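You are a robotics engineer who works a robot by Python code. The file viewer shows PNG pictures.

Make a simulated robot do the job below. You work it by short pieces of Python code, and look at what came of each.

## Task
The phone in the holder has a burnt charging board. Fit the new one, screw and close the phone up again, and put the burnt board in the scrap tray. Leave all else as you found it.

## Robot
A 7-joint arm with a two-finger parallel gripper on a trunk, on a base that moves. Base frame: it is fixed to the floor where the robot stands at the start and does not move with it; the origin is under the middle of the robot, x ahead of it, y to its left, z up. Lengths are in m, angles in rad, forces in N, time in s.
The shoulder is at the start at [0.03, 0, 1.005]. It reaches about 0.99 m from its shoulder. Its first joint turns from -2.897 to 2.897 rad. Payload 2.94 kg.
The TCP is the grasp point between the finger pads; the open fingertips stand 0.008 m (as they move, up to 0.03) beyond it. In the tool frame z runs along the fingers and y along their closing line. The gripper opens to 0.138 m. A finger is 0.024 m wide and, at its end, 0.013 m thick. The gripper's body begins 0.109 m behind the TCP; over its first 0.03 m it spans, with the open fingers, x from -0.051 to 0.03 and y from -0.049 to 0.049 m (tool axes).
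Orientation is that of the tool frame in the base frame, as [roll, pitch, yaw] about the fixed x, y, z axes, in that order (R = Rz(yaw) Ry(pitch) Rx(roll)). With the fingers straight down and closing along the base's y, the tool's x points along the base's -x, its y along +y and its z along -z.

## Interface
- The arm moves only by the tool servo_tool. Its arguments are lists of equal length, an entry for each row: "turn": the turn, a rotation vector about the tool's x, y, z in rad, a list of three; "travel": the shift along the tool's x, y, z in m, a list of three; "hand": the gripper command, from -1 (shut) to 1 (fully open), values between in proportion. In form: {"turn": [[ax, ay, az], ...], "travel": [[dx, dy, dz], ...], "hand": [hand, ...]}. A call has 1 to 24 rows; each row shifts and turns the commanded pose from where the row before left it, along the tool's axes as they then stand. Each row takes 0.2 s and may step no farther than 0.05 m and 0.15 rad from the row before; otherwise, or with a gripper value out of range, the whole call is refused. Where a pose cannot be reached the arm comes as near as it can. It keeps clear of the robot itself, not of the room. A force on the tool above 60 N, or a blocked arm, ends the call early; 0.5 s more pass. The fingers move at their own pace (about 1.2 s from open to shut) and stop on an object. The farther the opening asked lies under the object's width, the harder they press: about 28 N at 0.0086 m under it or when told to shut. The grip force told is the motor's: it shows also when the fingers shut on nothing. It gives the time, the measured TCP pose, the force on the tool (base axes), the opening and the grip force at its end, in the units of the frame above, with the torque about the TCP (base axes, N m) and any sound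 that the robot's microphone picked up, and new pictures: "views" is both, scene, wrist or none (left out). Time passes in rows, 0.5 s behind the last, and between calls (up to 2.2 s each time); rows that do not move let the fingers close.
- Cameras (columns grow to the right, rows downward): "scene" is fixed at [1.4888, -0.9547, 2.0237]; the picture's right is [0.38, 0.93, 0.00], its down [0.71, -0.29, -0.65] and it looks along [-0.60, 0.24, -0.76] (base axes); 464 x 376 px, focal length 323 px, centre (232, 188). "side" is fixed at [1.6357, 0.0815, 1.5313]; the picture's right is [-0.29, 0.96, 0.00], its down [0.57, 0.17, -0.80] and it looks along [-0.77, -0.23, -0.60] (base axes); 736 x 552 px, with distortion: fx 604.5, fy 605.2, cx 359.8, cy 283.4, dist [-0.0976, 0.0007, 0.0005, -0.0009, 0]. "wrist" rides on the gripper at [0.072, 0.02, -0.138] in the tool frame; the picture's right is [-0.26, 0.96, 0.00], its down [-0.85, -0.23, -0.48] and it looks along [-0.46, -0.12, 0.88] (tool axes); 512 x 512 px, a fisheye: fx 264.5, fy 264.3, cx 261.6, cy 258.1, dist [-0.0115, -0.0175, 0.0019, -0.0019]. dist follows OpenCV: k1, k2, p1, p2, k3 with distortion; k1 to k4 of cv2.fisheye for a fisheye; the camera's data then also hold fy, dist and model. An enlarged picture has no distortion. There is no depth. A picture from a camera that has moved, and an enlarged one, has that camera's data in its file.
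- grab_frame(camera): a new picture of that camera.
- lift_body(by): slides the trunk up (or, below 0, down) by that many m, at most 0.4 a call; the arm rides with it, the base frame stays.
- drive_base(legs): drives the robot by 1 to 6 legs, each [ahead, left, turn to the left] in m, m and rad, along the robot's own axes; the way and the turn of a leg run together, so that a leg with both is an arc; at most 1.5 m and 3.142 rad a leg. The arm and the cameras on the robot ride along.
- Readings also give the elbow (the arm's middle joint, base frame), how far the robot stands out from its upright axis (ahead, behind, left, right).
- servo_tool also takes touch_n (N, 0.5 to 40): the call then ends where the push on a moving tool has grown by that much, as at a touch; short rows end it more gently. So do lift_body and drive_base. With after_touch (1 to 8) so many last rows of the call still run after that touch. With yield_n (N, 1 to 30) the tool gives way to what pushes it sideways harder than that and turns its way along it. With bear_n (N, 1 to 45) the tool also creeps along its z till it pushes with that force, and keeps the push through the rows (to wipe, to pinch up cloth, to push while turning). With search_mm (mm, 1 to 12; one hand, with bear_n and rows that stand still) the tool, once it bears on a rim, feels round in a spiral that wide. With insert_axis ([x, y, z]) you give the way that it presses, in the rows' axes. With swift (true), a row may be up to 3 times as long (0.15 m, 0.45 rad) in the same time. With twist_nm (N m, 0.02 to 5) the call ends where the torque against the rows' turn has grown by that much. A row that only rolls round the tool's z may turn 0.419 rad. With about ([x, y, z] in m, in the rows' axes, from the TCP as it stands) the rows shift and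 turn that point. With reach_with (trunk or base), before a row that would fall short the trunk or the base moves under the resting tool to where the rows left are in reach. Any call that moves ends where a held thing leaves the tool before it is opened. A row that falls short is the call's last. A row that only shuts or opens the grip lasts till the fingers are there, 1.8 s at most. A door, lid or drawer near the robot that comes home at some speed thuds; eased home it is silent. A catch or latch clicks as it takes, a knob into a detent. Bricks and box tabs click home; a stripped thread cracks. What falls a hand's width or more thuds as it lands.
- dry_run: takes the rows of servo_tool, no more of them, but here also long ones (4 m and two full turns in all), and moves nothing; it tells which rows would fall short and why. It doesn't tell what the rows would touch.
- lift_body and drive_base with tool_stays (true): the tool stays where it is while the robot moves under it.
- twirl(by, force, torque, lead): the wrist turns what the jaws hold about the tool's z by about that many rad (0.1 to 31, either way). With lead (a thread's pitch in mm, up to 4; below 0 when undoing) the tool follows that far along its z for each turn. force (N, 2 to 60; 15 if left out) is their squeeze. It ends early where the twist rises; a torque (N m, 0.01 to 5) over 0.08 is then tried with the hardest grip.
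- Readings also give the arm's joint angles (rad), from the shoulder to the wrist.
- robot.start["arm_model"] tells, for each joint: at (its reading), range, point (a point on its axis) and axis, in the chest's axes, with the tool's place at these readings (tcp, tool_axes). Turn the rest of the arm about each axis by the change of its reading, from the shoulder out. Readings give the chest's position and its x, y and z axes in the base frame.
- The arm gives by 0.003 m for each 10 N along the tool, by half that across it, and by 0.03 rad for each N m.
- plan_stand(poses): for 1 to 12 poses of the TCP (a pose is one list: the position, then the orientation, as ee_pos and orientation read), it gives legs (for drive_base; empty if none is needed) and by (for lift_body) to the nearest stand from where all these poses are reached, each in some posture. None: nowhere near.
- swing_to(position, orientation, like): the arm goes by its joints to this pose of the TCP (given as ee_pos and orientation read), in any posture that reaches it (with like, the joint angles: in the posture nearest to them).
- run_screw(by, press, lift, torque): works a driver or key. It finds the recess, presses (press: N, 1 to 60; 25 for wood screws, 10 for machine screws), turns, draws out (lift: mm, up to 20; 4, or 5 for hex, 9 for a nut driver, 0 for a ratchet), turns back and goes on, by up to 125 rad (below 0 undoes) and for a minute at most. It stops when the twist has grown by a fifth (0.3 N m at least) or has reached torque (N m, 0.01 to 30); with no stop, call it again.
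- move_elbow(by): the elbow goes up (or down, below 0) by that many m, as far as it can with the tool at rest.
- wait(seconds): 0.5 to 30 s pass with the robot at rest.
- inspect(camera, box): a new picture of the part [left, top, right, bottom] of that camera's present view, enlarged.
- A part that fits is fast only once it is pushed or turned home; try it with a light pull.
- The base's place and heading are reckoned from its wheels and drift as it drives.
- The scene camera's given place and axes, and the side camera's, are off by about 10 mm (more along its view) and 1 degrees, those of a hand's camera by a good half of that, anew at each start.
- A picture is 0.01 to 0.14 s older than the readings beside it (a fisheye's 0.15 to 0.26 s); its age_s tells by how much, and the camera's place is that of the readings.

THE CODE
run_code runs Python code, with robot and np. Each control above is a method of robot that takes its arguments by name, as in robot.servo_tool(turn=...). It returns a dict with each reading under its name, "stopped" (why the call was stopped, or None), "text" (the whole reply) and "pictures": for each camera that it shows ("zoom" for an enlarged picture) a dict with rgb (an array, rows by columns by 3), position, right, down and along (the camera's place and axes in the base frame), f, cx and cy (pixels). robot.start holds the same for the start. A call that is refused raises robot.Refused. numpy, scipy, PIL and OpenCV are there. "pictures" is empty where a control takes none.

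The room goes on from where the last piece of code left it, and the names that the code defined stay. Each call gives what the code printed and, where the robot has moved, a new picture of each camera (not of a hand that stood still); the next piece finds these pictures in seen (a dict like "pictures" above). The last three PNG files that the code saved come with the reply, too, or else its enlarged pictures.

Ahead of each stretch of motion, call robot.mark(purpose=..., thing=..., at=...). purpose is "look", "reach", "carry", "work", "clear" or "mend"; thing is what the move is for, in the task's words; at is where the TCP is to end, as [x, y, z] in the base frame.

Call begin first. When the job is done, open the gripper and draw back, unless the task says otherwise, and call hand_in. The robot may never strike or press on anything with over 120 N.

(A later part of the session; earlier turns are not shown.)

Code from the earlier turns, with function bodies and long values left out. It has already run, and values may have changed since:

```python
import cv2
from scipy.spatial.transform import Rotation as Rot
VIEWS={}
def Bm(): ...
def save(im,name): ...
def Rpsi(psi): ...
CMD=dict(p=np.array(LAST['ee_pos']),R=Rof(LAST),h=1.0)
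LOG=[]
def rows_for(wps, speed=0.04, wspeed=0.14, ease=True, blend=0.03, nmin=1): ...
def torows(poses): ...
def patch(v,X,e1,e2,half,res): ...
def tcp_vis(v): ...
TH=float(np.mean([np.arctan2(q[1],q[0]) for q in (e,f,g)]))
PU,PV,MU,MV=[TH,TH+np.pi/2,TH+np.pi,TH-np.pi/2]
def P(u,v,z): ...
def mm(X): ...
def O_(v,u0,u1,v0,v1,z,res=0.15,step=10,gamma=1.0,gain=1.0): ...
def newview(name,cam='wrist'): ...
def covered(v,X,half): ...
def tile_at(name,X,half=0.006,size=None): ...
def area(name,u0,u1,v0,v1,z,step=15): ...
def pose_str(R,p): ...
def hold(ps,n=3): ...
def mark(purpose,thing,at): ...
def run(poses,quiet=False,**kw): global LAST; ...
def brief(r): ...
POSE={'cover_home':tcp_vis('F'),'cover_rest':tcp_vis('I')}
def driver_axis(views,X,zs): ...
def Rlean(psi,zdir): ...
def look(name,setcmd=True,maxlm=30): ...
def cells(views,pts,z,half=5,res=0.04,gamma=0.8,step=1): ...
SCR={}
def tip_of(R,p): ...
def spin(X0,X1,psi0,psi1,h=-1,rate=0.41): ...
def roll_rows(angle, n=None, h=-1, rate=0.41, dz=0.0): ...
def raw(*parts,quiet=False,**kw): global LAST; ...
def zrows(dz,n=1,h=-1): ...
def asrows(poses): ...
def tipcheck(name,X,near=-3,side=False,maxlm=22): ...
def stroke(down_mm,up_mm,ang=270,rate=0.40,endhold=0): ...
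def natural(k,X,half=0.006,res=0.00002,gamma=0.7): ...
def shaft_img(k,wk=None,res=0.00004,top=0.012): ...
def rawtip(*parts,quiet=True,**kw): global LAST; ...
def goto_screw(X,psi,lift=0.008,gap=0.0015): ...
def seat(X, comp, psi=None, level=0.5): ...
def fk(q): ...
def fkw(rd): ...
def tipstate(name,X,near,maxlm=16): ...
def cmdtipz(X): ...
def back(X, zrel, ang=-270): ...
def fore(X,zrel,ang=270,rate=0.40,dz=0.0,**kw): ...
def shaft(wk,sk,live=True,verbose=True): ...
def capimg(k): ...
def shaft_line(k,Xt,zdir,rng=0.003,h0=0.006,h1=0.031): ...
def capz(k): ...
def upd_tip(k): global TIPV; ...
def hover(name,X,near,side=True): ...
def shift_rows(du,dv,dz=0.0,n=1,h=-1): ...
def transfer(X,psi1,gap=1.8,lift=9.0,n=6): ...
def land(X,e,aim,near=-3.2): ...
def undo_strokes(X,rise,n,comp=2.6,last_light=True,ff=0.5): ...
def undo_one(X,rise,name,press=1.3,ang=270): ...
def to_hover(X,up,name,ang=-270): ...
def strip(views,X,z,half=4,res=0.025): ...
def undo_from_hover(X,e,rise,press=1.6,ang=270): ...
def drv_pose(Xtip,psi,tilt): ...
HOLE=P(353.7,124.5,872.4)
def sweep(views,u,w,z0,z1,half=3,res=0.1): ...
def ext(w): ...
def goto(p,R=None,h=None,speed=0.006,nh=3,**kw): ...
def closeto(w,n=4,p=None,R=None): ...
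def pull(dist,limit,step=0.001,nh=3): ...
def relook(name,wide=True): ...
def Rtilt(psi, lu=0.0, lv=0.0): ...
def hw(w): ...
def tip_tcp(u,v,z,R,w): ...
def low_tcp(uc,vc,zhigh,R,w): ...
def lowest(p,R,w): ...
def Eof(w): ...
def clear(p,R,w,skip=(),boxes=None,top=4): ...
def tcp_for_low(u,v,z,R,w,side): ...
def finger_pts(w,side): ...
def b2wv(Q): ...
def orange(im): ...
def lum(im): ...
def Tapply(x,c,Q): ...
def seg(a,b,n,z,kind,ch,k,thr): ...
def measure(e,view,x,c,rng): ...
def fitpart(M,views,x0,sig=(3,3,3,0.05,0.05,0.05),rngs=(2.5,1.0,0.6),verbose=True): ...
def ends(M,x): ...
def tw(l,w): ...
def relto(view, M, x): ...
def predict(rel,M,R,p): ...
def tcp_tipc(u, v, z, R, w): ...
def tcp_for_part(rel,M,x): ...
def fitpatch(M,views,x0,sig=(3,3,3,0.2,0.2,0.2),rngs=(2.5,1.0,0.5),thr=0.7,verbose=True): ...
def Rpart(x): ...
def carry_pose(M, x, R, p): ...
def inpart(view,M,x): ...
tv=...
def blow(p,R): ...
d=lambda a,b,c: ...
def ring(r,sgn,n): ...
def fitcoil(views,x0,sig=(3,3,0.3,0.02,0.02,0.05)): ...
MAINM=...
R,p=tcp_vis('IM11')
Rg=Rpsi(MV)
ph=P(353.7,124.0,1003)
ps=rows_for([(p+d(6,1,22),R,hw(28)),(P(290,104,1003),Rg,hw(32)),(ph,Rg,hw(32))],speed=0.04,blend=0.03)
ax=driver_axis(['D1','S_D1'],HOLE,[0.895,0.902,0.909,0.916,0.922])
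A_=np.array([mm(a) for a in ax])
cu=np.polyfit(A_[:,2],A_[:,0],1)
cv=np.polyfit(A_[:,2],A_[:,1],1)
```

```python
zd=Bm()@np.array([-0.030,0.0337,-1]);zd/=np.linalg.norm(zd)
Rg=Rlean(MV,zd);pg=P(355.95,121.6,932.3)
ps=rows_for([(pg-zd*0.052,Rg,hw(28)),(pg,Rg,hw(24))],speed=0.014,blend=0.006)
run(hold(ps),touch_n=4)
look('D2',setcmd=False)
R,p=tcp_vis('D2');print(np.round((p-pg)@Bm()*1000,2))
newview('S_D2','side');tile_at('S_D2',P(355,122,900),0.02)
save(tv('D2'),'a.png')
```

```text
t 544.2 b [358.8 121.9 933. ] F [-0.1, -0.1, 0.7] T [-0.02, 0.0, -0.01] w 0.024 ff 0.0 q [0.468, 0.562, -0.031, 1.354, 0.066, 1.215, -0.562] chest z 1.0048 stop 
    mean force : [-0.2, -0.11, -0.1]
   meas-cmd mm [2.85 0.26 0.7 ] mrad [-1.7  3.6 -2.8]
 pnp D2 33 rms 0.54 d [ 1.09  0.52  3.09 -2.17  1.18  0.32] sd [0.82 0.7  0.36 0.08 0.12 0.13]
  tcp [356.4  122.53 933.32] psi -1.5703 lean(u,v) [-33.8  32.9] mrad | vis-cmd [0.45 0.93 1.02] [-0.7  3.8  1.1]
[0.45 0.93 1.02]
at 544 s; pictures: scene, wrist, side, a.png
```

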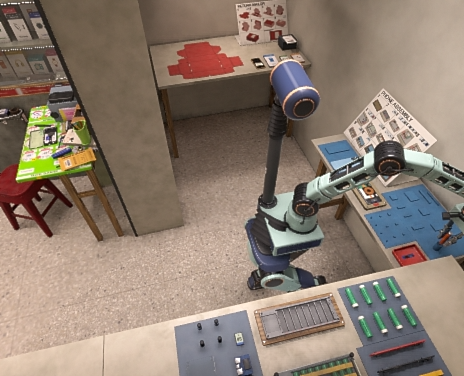

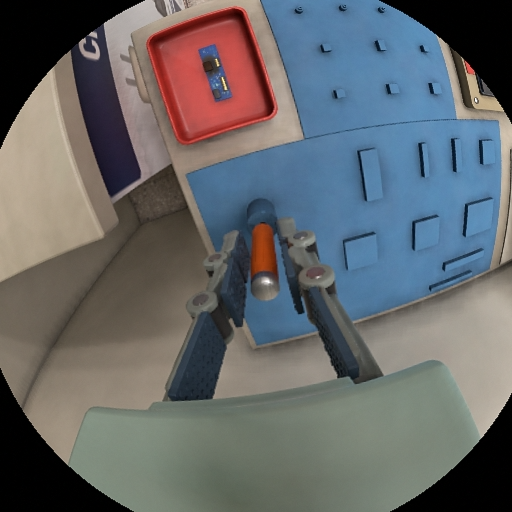

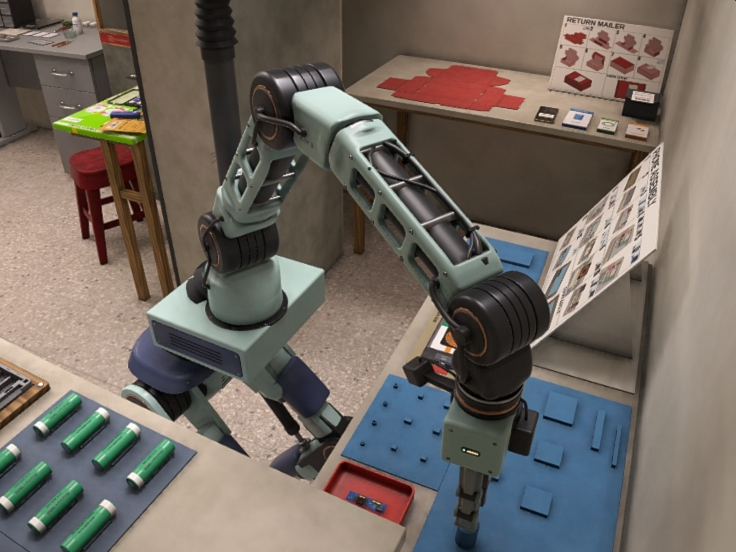

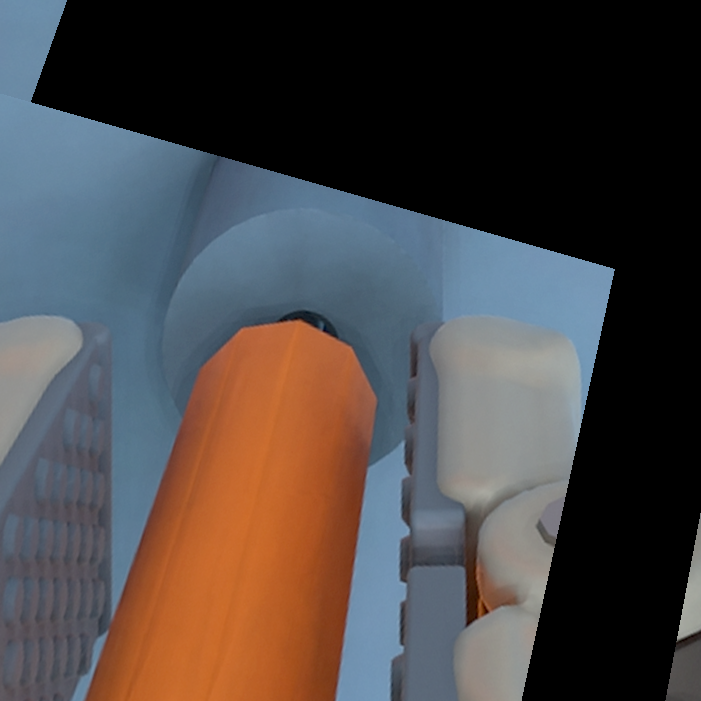

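```python
pc=CMD['p']+d(-0.4,-0.8,-0.9)
run([(pc,CMD['R'],CMD['h'])]*2+[(pc,CMD['R'],-1)]*5)
look('D3',setcmd=False)
Rt,pt=tcp_vis('D3');tile_at('D3',pt-Rt[:,2]*0.013,0.012);print('cap',capz('D3'))
def slot(k,X,z=None,r0=0.55,r1=1.45):
    X=X.copy()
    if z is not None: X[2]=z/1000
    res=0.02;im=patch(k,X,Bm()[:,0],Bm()[:,1],0.003,res/1000).astype(np.float32).mean(2);n=im.shape[0]
    yy,xx_=np.mgrid[:n,:n];U=(xx_-n//2)*res;V=-(yy-n//2)*res
    m=(im>0.5*(np.percentile(im,10)+np.percentile(im,90))).astype(np.uint8);m=cv2.morphologyEx(m,cv2.MORPH_CLOSE,np.ones((41,41),np.uint8))
    m&=(np.hypot(U,V)<2.7).astype(np.uint8);cu,cv_=U[m>0].mean(),V[m>0].mean()
    g=cv2.GaussianBlur(im,(0,0),2);gy,gx=np.gradient(g);a=np.arctan2(-gy,gx);w=(gx**2+gy**2)*((np.hypot(U-cu,V-cv_)>r0)&(np.hypot(U-cu,V-cv_)<r1))
    s=(w*np.exp(4j*a)).sum()/w.sum()
    return np.degrees(np.angle(s))/4,abs(s),cu,cv_
for k,n in (('IS9','S1'),('IS9','S2'),('IM10','M1'),('IM11','M1'),('IM10','M2')):
    print(k,n,np.round(slot(k,SCR[n],mm(SCR[n])[2]+1.1),2))
save(np.hstack([patch(k,SCR[n]+d(0,0,1.1),Bm()[:,0],Bm()[:,1],0.003,0.00002) for k,n in (('IS9','S1'),('IS9','S2'),('IM11','M1'),('IM10','M2'))]),'a.png')
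```

```text
t 546.2 b [357.9 120.1 931.9] F [0.6, 0.6, 0.5] T [0.01, -0.01, 0.0] w 0.0161 ff 28.1 q [0.469, 0.56, -0.031, 1.361, 0.066, 1.21, -0.562] chest z 1.0048 stop 
    mean force : [0.06, -0.06, 0.11]
   meas-cmd mm [ 2.31 -0.71  0.5 ] mrad [-1.7  3.6 -2.8]
 pnp D3 33 rms 0.57 d [ 0.51  0.22  3.23 -1.41  2.19  0.43] sd [0.81 0.69 0.35 0.08 0.12 0.13]
  tcp [356.1  121.46 932.32] psi -1.5701 lean(u,v) [-33.5  32.2] mrad | vis-cmd [0.55 0.66 0.92] [-1.4  3.5  1.3]
cap 11.799999999999999
IS9 S1 [44.42  0.79 -0.18 -0.11]
IS9 S2 [-31.59   0.61  -0.2    0.  ]
IM10 M1 [22.57  0.79 -0.1  -0.26]
IM11 M1 [22.54  0.75 -0.14 -0.27]
IM10 M2 [20.99  0.78  0.05 -0.15]
at 546 s; pictures: scene, wrist, side, a.png
```

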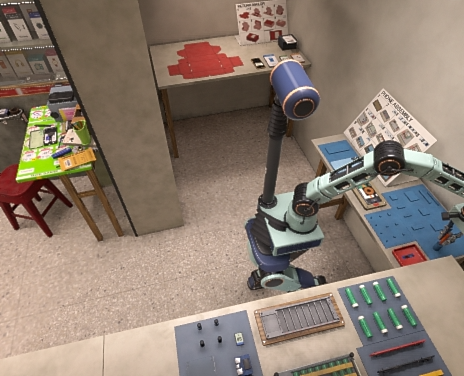

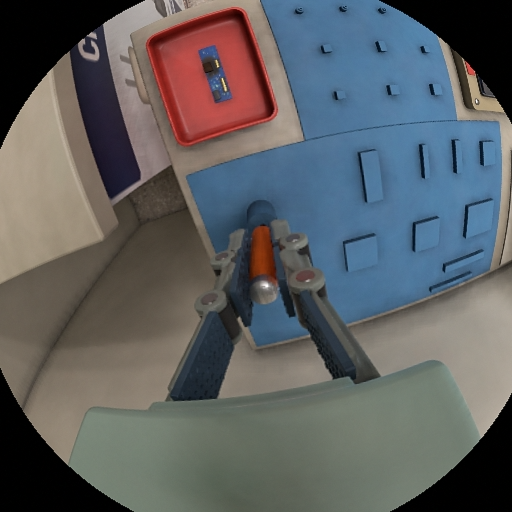

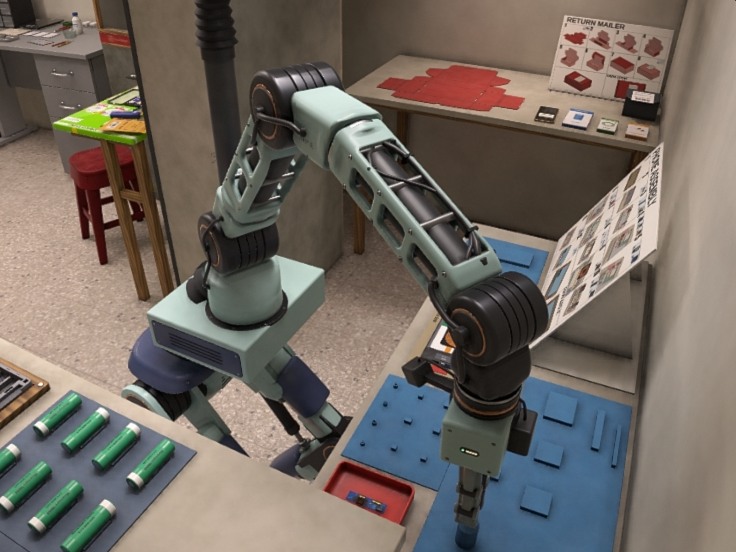

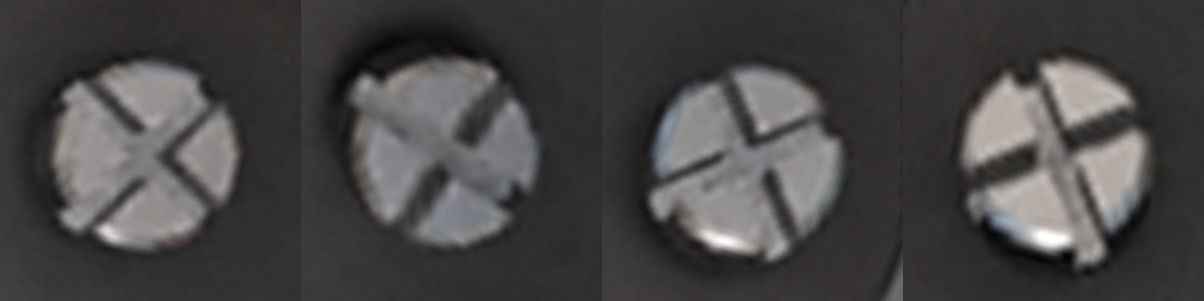

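```python
R,p=tcp_vis('D3');TIPV=np.array([0.0003,0.00015,0.0951])
CMD['h']=-1;p0=CMD['p'].copy();R0_=CMD['R'].copy();zd=R[:,2]
X=SCR['S1'];Rs=Rpsi(TH+np.radians(50));pe=X+d(0,0,5.0)-Rs@TIPV
mark('carry','screwdriver',pe)
p1=p0-zd*0.058
Ra=Rpsi(MV+0.1)
def slerp(Ra,Rb,f): return Ra@Rot.from_rotvec(Rot.from_matrix(Ra.T@Rb).as_rotvec()*f).as_matrix()
ps=rows_for([(p1,R0_,-1),(pe+d(14,5,20),slerp(R0_,Rs,0.94),-1),(pe,Rs,-1)],speed=0.02,blend=0.012)
print(len(ps),[mm(tip_of(q[1],q[0])).round(0).tolist() for q in ps])
print(robot.dry_run(**torows(ps[:24]))['text'][:300])
run(hold(ps))
e=hover('D4',X,1.0,side=True)
save(np.hstack([shaft_img('D4'),shaft_img('S_D4','D4')]),'a.png')
```

```text
23 [[353.0, 123.0, 846.0], [354.0, 123.0, 865.0], [354.0, 122.0, 884.0], [346.0, 119.0, 894.0], [330.0, 114.0, 893.0], [313.0, 109.0, 893.0], [297.0, 104.0, 892.0], [280.0, 99.0, 891.0], [264.0, 94.0, 891.0], [247.0, 89.0, 890.0], [231.0, 84.0, 890.0], [214.0, 78.0, 889.0], [198.0, 73.0, 888.0], [181.0, 68.0, 888.0], [165.0, 63.0, 887.0], [149.0, 59.0, 886.0], [132.0, 54.0, 886.0], [116.0, 49.0, 885.0], [100.0, 44.0, 884.0], [83.0, 39.0, 884.0], [69.0, 35.0, 878.0], [61.0, 32.0, 868.0], [58.0, 31.0, 863.0]]
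every row is in reach
t 551.7 b [ 59.2  30.7 958.4] F [0.8, 0.1, -0.4] T [-0.02, -0.02, -0.01] w 0.0161 ff 27.8 q [0.326, 0.126, 0.457, 1.927, -0.058, 1.105, -2.334] chest z 1.0048 stop 
    mean force : [-0.13, -0.19, -0.53]
   meas-cmd mm [ 1.33 -0.16 -0.13] mrad [-2.7  1.5  0.1]
 pnp D4 23 rms 0.46 d [-2.08  2.11  3.2  -1.2  -0.39  0.29] sd [1.01 0.88 0.4  0.12 0.11 0.1 ]
   tip [ 0.26 -1.33  5.31] cmd [-0.  0.  5.] psi 50.2 lean [-3.2 -5. ] F [-0.13, -0.19, -0.53] T [-0.02, -0.02, -0.01]
   cap 11.65 TIPV x 0.19  true tip [ 0.19 -1.41  5.31]
   shaft: tip in tool [ 0.69  0.33 95.1 ] tilt [0.046 0.018] det 0.42 scores [2.092 1.933] offs [-0.05  0.17]
D4 e1 in tool [ 0.25  -0.968  0.   ] view dir deg -143.9 slope 2.9
S_D4 e1 in tool [ 0.633 -0.774 -0.   ] view dir deg -168.9 slope 0.9
at 552 s; pictures: scene, wrist, side, a.png
```

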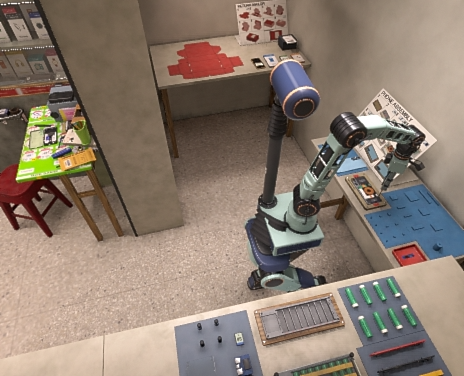

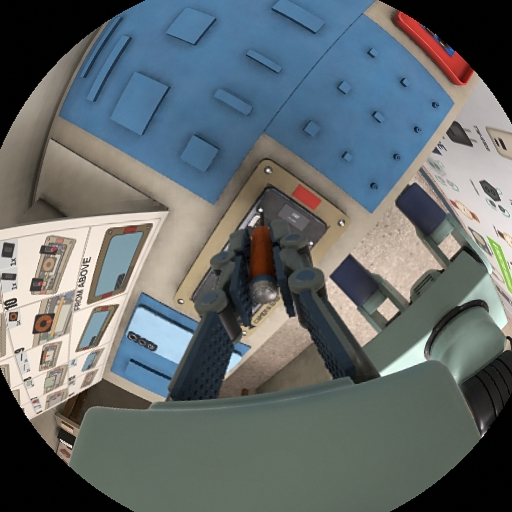

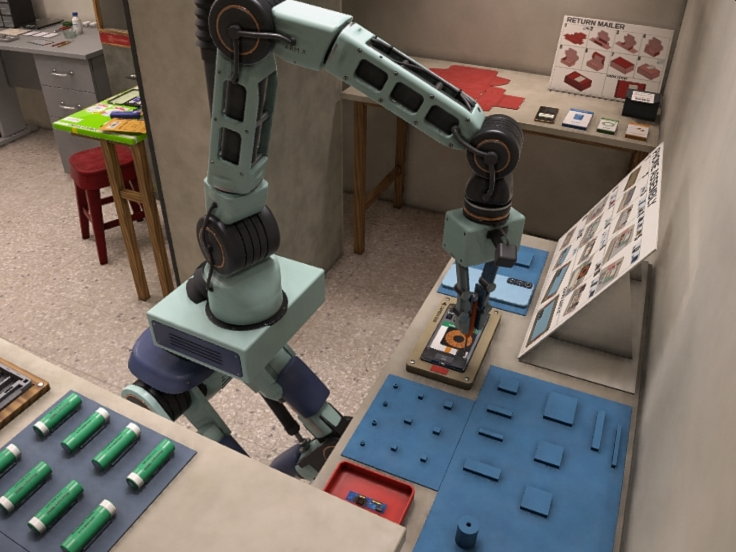

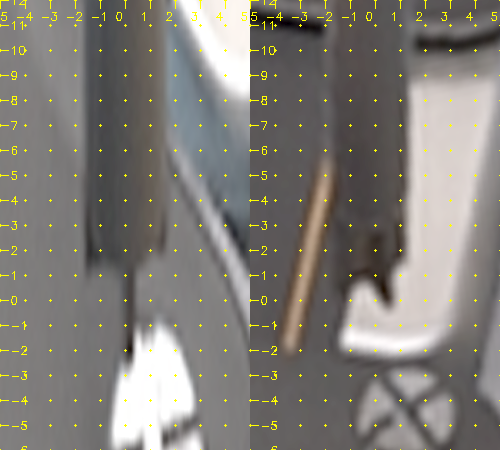

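```python
mark('work','screw of the SUB plate',X-CMD['R']@TIPV)
rawtip(shift_rows(-e[0],-e[1],-1.0,n=1),zrows(0.0018,1),zrows(0,3))
e=hover('D5',X,1.0,side=True)
save(np.hstack([shaft_img('D5'),shaft_img('S_D5','D5')]),'a.png')
```

```text
pnp D5 23 rms 0.54 d [-1.8   1.02  2.33 -1.17  0.06 -0.25] sd [1.   0.88 0.4  0.12 0.1  0.1 ]
   tip [-0.24  0.48  2.74] cmd [-0.26  1.33  2.2 ] psi 50.1 lean [-3.4 -4.2] F [-0.03, 0.23, -0.45] T [0.01, 0.03, -0.03]
   cap 11.65 TIPV x 0.19  true tip [-0.24  0.48  2.74]
   shaft: tip in tool [-0.09  0.2  95.1 ] tilt [0.01  0.012] det 0.42 scores [2.28  1.878] offs [-0.13 -0.23]
D5 e1 in tool [ 0.25  -0.968 -0.   ] view dir deg -144.1 slope 2.9
S_D5 e1 in tool [ 0.634 -0.773 -0.   ] view dir deg -169.1 slope 0.9
at 553 s; pictures: scene, wrist, side, a.png
```

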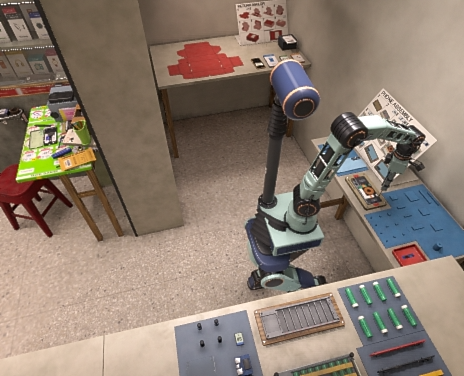

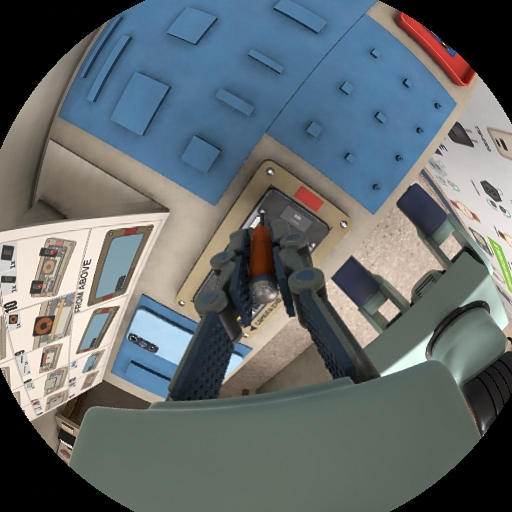

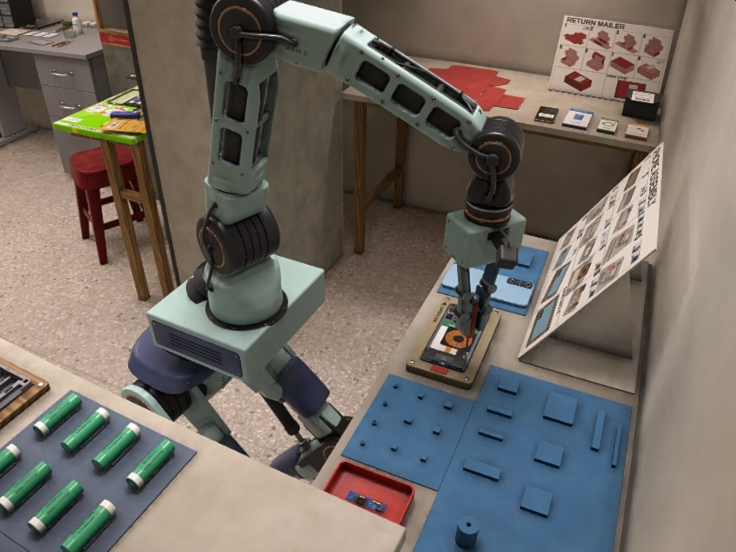

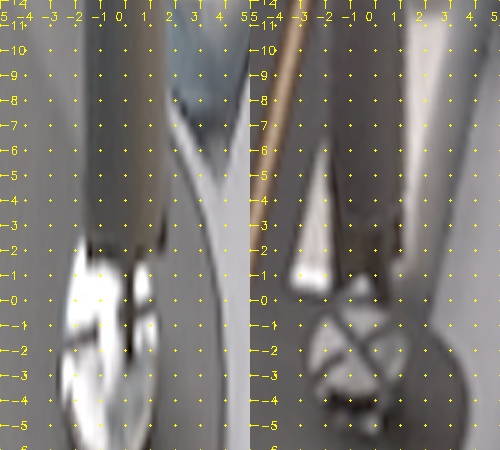

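```python
rawtip(shift_rows(0.25,-0.45,-0.5,n=1),zrows(0.0032,3),zrows(0,3),quiet=False)
e=hover('D6',X,1.0,side=True)
save(np.hstack([shaft_img('D6'),shaft_img('S_D6','D6')]),'a.png')
```

```text
t 554.3 b [ 59.7  31.1 953.2] F [-0.2, -0.4, 2.0] T [0.02, -0.01, -0.02] w 0.0161 ff 28.4 q [0.325, 0.136, 0.457, 1.934, -0.063, 1.089, -2.328] chest z 1.0048 stop 
    mean force : [-0.21, 0.0, 1.0]
 pnp D6 22 rms 0.58 d [-3.21  1.54  2.04 -0.82  0.58  0.27] sd [1.13 0.95 0.45 0.13 0.11 0.11]
   tip [ 0.51  0.08 -0.48] cmd [-0.01  0.88 -1.5 ] psi 50.1 lean [-3.8 -3.7] F [-0.21, 0.0, 1.0] T [0.02, -0.01, -0.02]
   cap 11.70 TIPV x 0.23  true tip [ 0.53  0.1  -0.48]
   shaft: tip in tool [-0.32  0.08 95.1 ] tilt [-0.01   0.004] det 0.42 scores [2.306 1.98 ] offs [-0.08 -0.3 ]
D6 e1 in tool [ 0.25  -0.968 -0.   ] view dir deg -144.2 slope 2.9
S_D6 e1 in tool [ 0.633 -0.774 -0.   ] view dir deg -169.0 slope 0.9
at 554 s; pictures: scene, wrist, side, a.png
```

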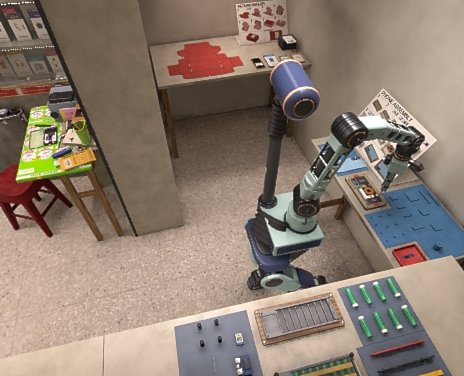

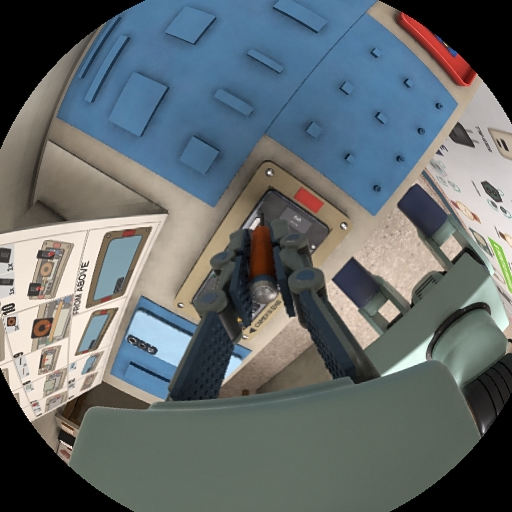

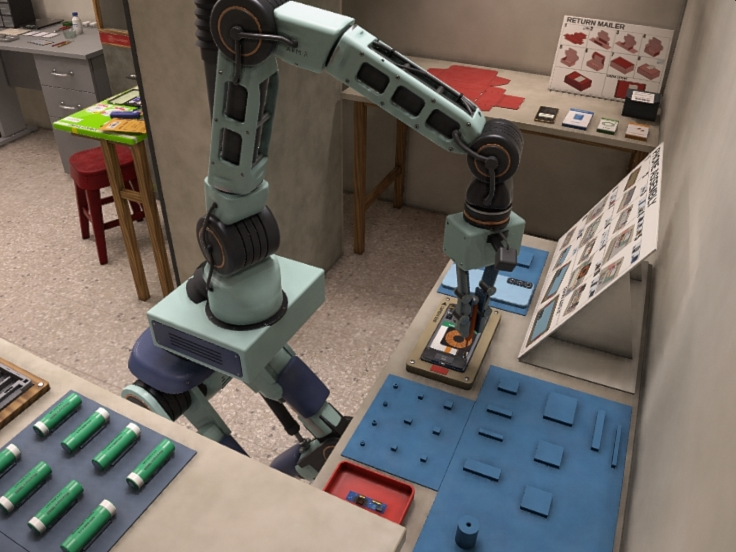

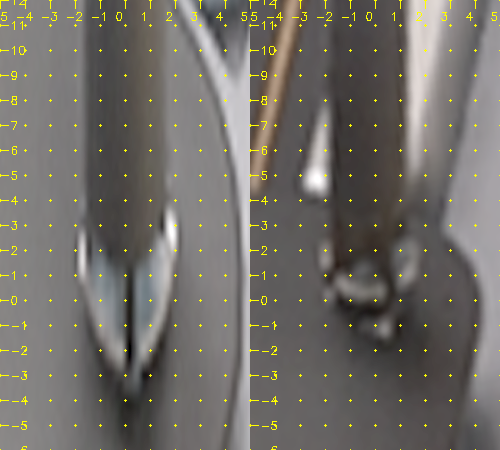

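```python
rawtip(zrows(0.0011,1),zrows(0,1))
r=rawtip(roll_rows(np.radians(-270),rate=0.33,dz=0.00026),zrows(0,3),twist_nm=0.08,quiet=False)
e=hover('D7',X,-3.6,side=True)
save(np.hstack([shaft_img('D7'),shaft_img('S_D7','D7')]),'a.png')
```

```text
t 558.5 b [ 59.6  30.6 952.9] F [1.6, 0.0, 3.0] T [0.02, -0.02, 0.0] w 0.0161 ff 27.7 q [-0.04, 0.124, 0.061, 1.936, -0.005, 1.086, 2.321] chest z 1.0048 stop 
    mean force : [0.23, 0.16, 3.0]
 pnp D7 24 rms 0.60 d [-1.69 -1.93  2.37 -0.71  0.28  0.12] sd [0.82 0.52 0.25 0.07 0.09 0.06]
   tip [ 0.49 -0.28 -0.74] cmd [ 0.02  0.91 -2.86] psi -219.5 lean [-0.9 -3.5] F [0.23, 0.16, 3.0] T [0.02, -0.02, 0.0]
   cap 13.35 TIPV x 1.39  true tip [-0.4   0.45 -0.74]
   shaft: tip in tool [ 0.55 -0.1  95.1 ] tilt [-0.002  0.003] det 0.91 scores [1.639 2.007] offs [ 0.02 -0.8 ]
D7 e1 in tool [ 0.254 -0.967  0.   ] view dir deg -54.6 slope 2.97
S_D7 e1 in tool [ 0.769  0.64  -0.   ] view dir deg -169.1 slope 0.9
at 559 s; pictures: scene, wrist, side, a.png
```

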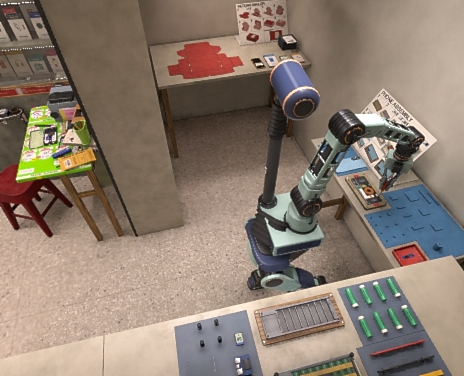

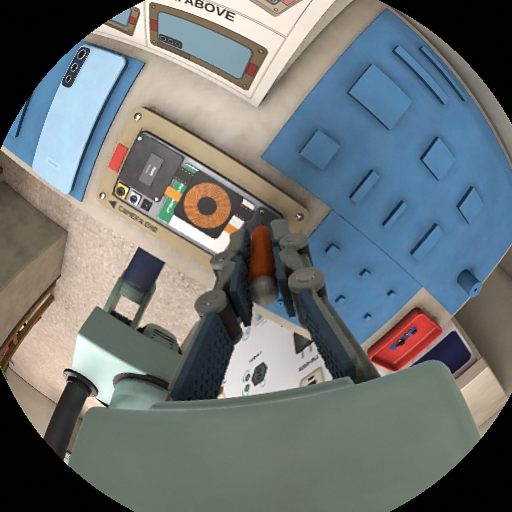

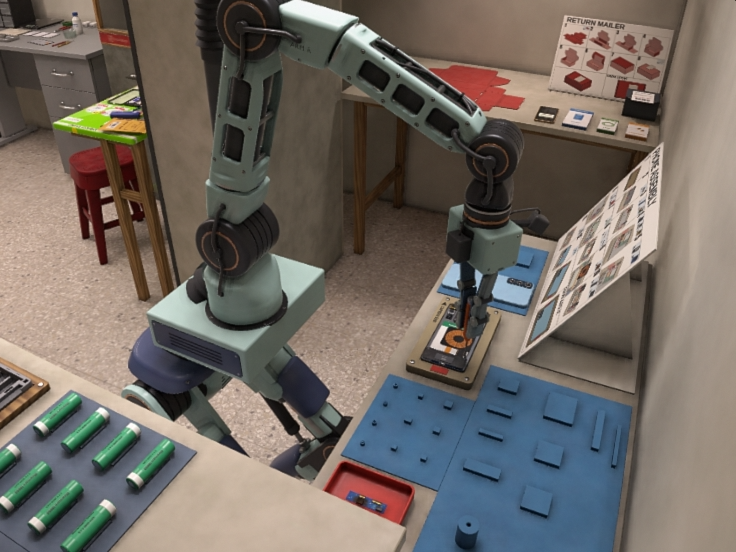

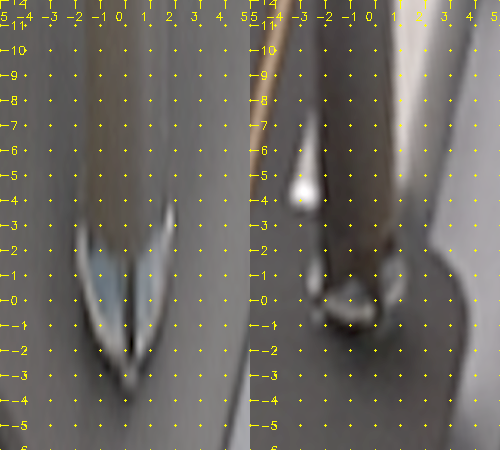

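```python
TIPV=np.array([0.00065,0.0001,0.0951])
def tip_e(name,X):
    Rt,pt=tcp_vis(name);return (tip_of(Rt,pt)-X)@Bm()*1000
def endstate(X,name='X',upd=True):
    global TIPV
    tipstate(name,X,-3.0,maxlm=20);newview('S_'+name,'side');tvv=shaft(name,'S_'+name)
    Rt,pt=tcp_vis(name);ins=Rt.T@(X-pt)
    print('   in-slot TIPV',np.round(ins*1000,2))
    return tvv,ins
def headpic(X,z,name='X'):
    for k in (name,'S_'+name): tile_at(k,X,0.008)
    return np.hstack([cells([k],[mm(X)[:2]],mm(X)[2]+z,half=4,res=0.025) for k in (name,'S_'+name)])
def goback(X,up,ang=270):
    rawtip(zrows(-up/1000,2),roll_rows(np.radians(ang)),zrows(0,3))
    tipstate('X',X,0.9,maxlm=20);newview('S_X','side');e=tip_e('X',X)
    return e
e=goback(X,5.0)
print(np.round(slot('S_X',X,mm(X)[2]+0.8),2) if tile_at('S_X',X,0.008) is None else '')
save(np.hstack([shaft_img('X'),shaft_img('S_X','X')]),'a.png');save(headpic(X,0.8),'b.png')
```

```text
pnp X 22 rms 0.70 d [-2.36 -0.46  1.84 -0.36  0.25 -0.12] sd [1.18 0.98 0.47 0.14 0.12 0.12]
   tip [ 0.93 -0.47  3.72] cmd [-0.34  1.14  2.14] psi 50.2 lean [ 0.7 -4.1] F [0.06, -0.22, -0.33] T [0.01, 0.02, 0.0]
[42.63  0.59  0.28 -0.1 ]
X e1 in tool [ 0.252 -0.968  0.   ] view dir deg -143.7 slope 2.95
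S_X e1 in tool [ 0.635 -0.772  0.   ] view dir deg -169.0 slope 0.9
at 562 s; pictures: scene, wrist, side, a.png, b.png
```

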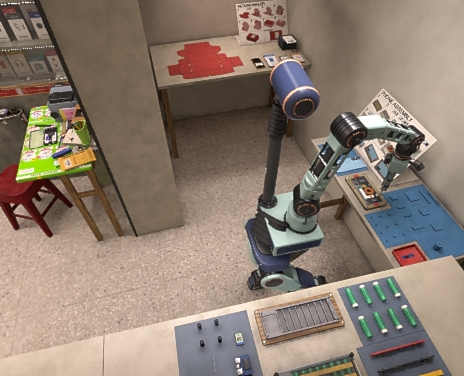

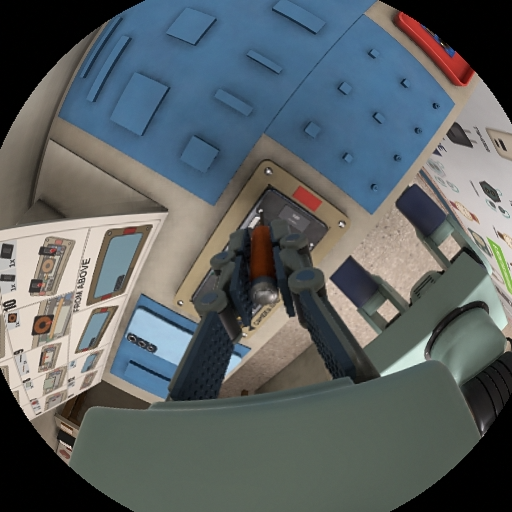

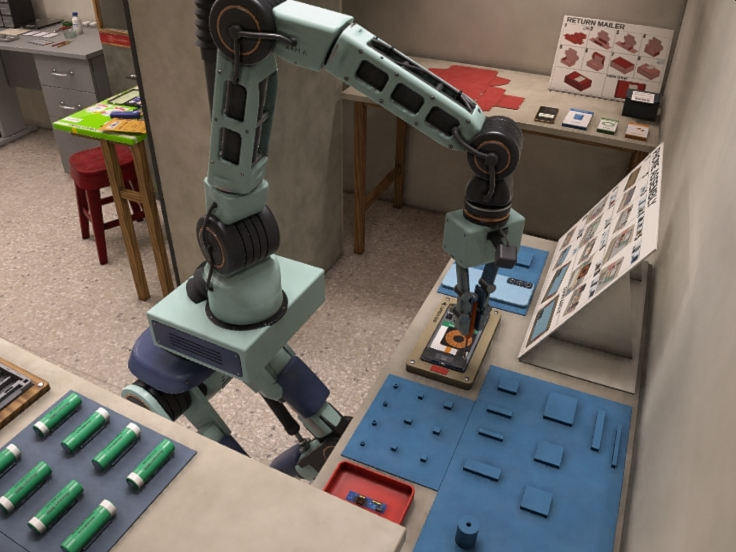

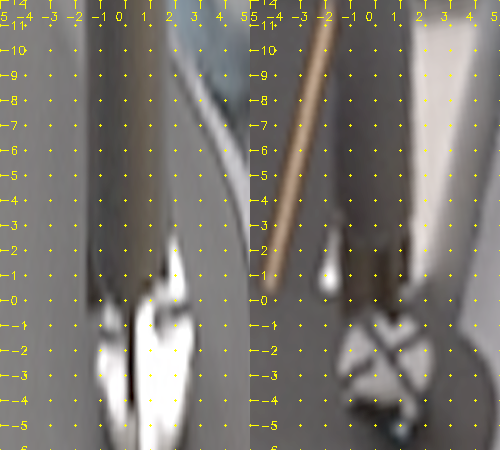

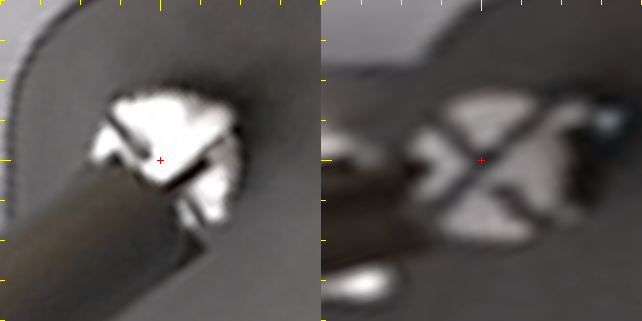

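```python
CAP0=-0.85
def upd_tip2(k):
    global TIPV
    Rt,pt=tcp_vis(k);tile_at(k,pt-Rt[:,2]*0.013,0.012)
    c=capz(k);TIPV=np.array([(CAP0+0.7*(c-10.8))/1000,0.0001,0.0951]);return c
def state(X,near):
    tipstate('X',X,near,maxlm=20);c=upd_tip2('X');e=tip_e('X',X)
    print('   cap %.2f x %.2f true tip'%(c,TIPV[0]*1000),np.round(e,2));return e
def setin(X,e,zbot,press=1.5,gain=0.85):
    rawtip(shift_rows(-gain*e[0],-gain*e[1],-min(1.0,max(0,e[2]-zbot-3.0))),zrows((e[2]-min(1.0,max(0,e[2]-zbot-3.0))-zbot+press)/1000,3),zrows(0,3))
    return state(X,0.9)
def turnin(X,ang=270,rate=0.36,tw=0.08):
    r=rawtip(roll_rows(np.radians(-ang),rate=rate,dz=0.00035*ang/360),zrows(0,3),twist_nm=tw)
    e=state(X,-2.0 if r['stopped'] else -3.0);Rt,pt=tcp_vis('X');print('   in-slot',np.round(Rt.T@(X-pt)*1000,2));return e,r
c=upd_tip2('X');e=tip_e('X',X);print(c,e)
e=setin(X,e,-0.74)
if e[2]<-0.74+0.5: e,r=turnin(X)
newview('S_X','side');save(np.hstack([shaft_img('X'),shaft_img('S_X','X')]),'a.png')
```

```text
13.3 [ 1.0883 -0.2728  3.7204]
 pnp X 22 rms 0.57 d [-1.08 -0.09  1.65 -0.3   0.26  0.06] sd [1.14 0.94 0.45 0.13 0.11 0.11]
   tip [-0.49  0.07  0.11] cmd [-1.1   1.56 -3.82] psi 50.1 lean [ 0.1 -2.5] F [0.13, -0.61, 7.4] T [-0.04, -0.01, -0.01]
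   cap 13.30 x 0.90 true tip [-0.49  0.07  0.11]
X e1 in tool [ 0.253 -0.968  0.   ] view dir deg -144.2 slope 2.96
S_X e1 in tool [ 0.633 -0.774  0.   ] view dir deg -169.0 slope 0.9
at 564 s; pictures: scene, wrist, side, a.png
```

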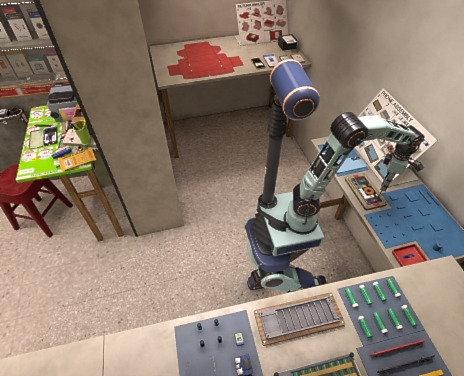

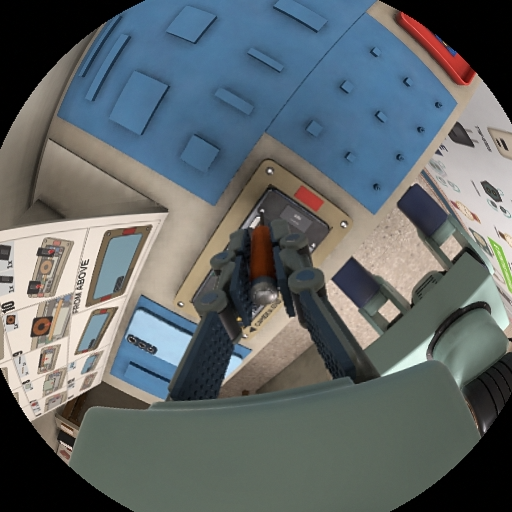

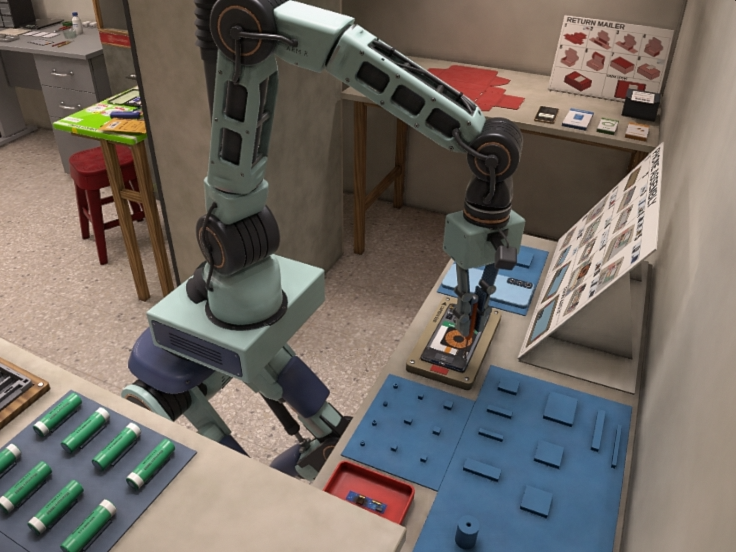

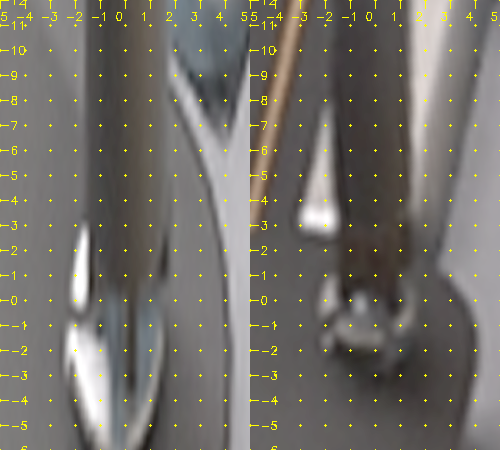

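```python
rawtip(shift_rows(0.15,-0.1,2.2),shift_rows(0.25,-0.25,0),zrows(0,1),zrows(0.0008,1),zrows(0,3))
e=state(X,0.9)
newview('S_X','side');save(np.hstack([shaft_img('X'),shaft_img('S_X','X')]),'a.png')
```

```text
pnp X 22 rms 0.50 d [-0.97 -0.35  1.38 -0.27  0.32  0.01] sd [1.12 0.94 0.44 0.13 0.11 0.11]
   tip [-0.52  0.15  0.13] cmd [-0.7   1.21 -2.42] psi 50.1 lean [ 0.3 -2.5] F [0.34, -0.26, 4.81] T [0.0, -0.01, 0.02]
   cap 13.25 x 0.87 true tip [-0.54  0.13  0.13]
X e1 in tool [ 0.253 -0.968  0.   ] view dir deg -144.1 slope 2.96
S_X e1 in tool [ 0.633 -0.774  0.   ] view dir deg -169.0 slope 0.9
at 565 s; pictures: scene, wrist, side, a.png
```

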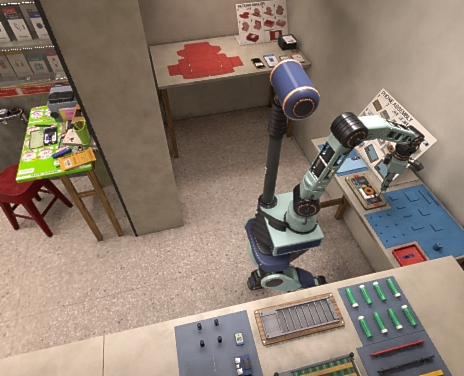

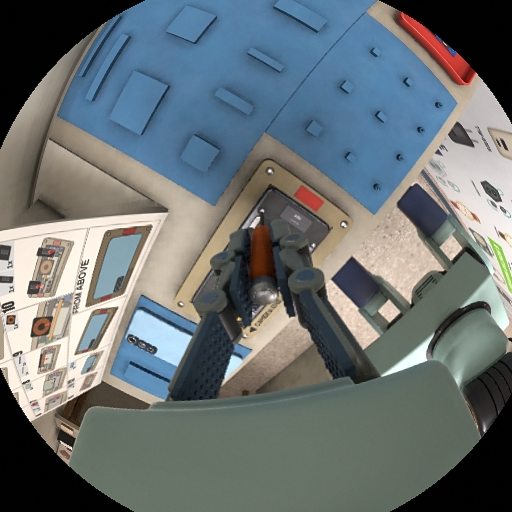

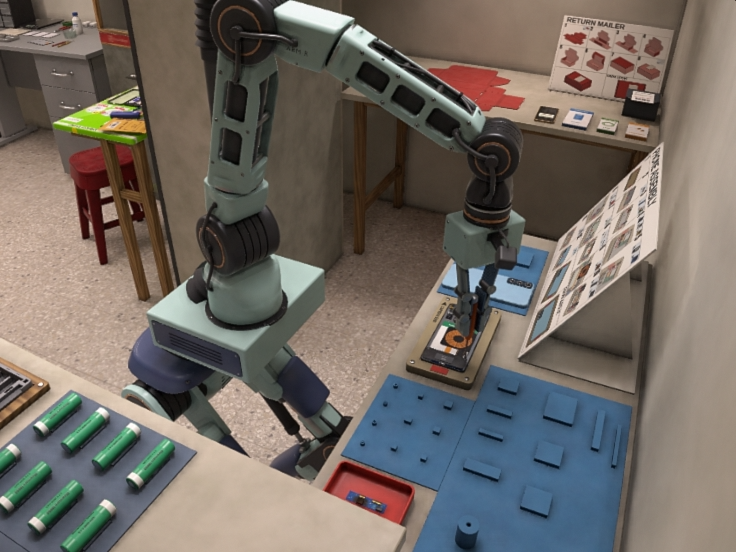

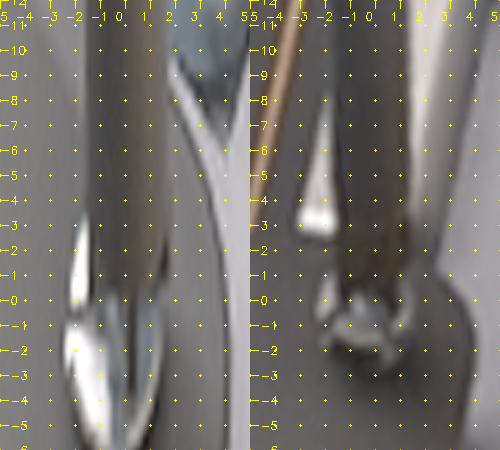

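```python
e,r=turnin(X)
newview('S_X','side');save(np.hstack([shaft_img('X'),shaft_img('S_X','X')]),'a.png')
```

```text
pnp X 23 rms 0.69 d [-2.53 -1.74  3.01 -0.92 -0.2  -0.1 ] sd [0.84 0.6  0.26 0.07 0.09 0.07]
   tip [ 0.85  0.53 -0.04] cmd [-0.72  1.19 -2.68] psi -219.9 lean [ 0.3 -4.1] F [0.72, -0.89, 3.7] T [-0.01, -0.04, -0.02]
   cap 13.75 x 1.21 true tip [ 0.58  0.75 -0.04]
   in-slot [ 1.18 -0.85 95.07]
X e1 in tool [ 0.254 -0.967 -0.   ] view dir deg -55.0 slope 2.95
S_X e1 in tool [ 0.773  0.634 -0.   ] view dir deg -169.1 slope 0.9
at 569 s; pictures: scene, wrist, side, a.png
```

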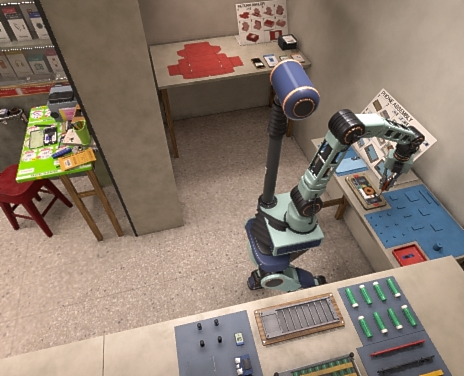

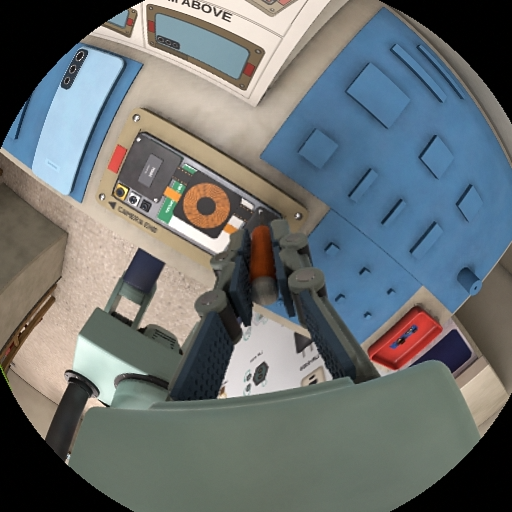

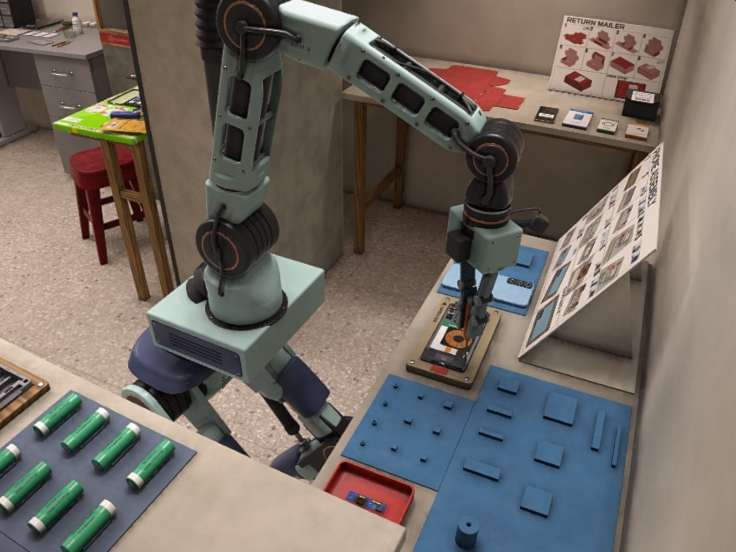

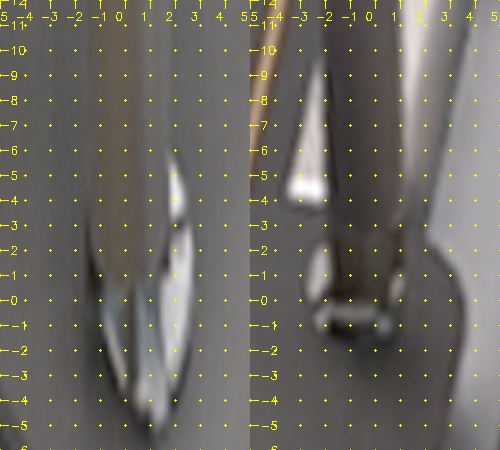

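```python
def cmdz(X): return (tip_of(CMD['R'],CMD['p'])-X)[2]*1000
def goback(X,rise,ang=270):
    up=(rise+1.0)-cmdz(X)
    rawtip(zrows(-up/1000,2),roll_rows(np.radians(ang)),zrows(0,3))
    e=state(X,0.9);newview('S_X','side');tile_at('S_X',X,0.008)
    print('   slot',np.round(slot('S_X',X,mm(X)[2]+rise),2));return e
def setin(X,e,rise,press=2.0,gain=0.8):
    dz=cmdz(X)-(rise-0.67-press)
    rawtip(shift_rows(-gain*e[0],-gain*e[1],-0.3),zrows((dz-0.3)/1000,3),zrows(0,3))
    return state(X,0.9)
e=goback(X,0.6);pics=[headpic(X,0.6)]
e=setin(X,e,0.6)
if np.hypot(e[0],e[1])<0.9 and e[2]<0.3: e,r=turnin(X)
save(np.vstack(pics),'b.png')
```

```text
pnp X 22 rms 0.75 d [-2.14  0.13  1.62 -1.11  0.41  0.51] sd [1.18 0.98 0.47 0.14 0.12 0.12]
   tip [-0.3   1.09  3.59] cmd [-0.99  1.41  1.6 ] psi 50.1 lean [-0.3 -5.1] F [-0.33, -0.35, -0.21] T [0.03, -0.02, 0.0]
   cap 13.70 x 1.18 true tip [-0.32  1.07  3.59]
   slot [-37.58   0.49   0.35  -0.14]
 pnp X 22 rms 0.69 d [-2.8   0.07  2.74 -0.58  0.41  0.2 ] sd [1.16 0.95 0.46 0.13 0.11 0.12]
   tip [-0.45 -0.03  0.  ] cmd [-0.76  0.53 -2.07] psi 50.1 lean [-0.3 -5.6] F [-0.04, 0.66, 1.96] T [-0.02, -0.01, -0.03]
   cap 13.70 x 1.18 true tip [-0.45 -0.03  0.  ]
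 pnp X 24 rms 0.82 d [-1.27 -1.97  2.22 -0.63  0.61  0.34] sd [0.93 0.56 0.24 0.07 0.1  0.07]
   tip [ 1.23 -0.29 -0.27] cmd [-0.76  0.53 -2.33] psi -219.9 lean [ 1.3 -0. ] F [0.25, -0.51, 2.27] T [-0.03, -0.01, -0.02]
   cap 13.70 x 1.18 true tip [ 1.23 -0.29 -0.27]
   in-slot [ 2.31 -0.47 94.83]
at 577 s; pictures: scene, wrist, side, b.png
```

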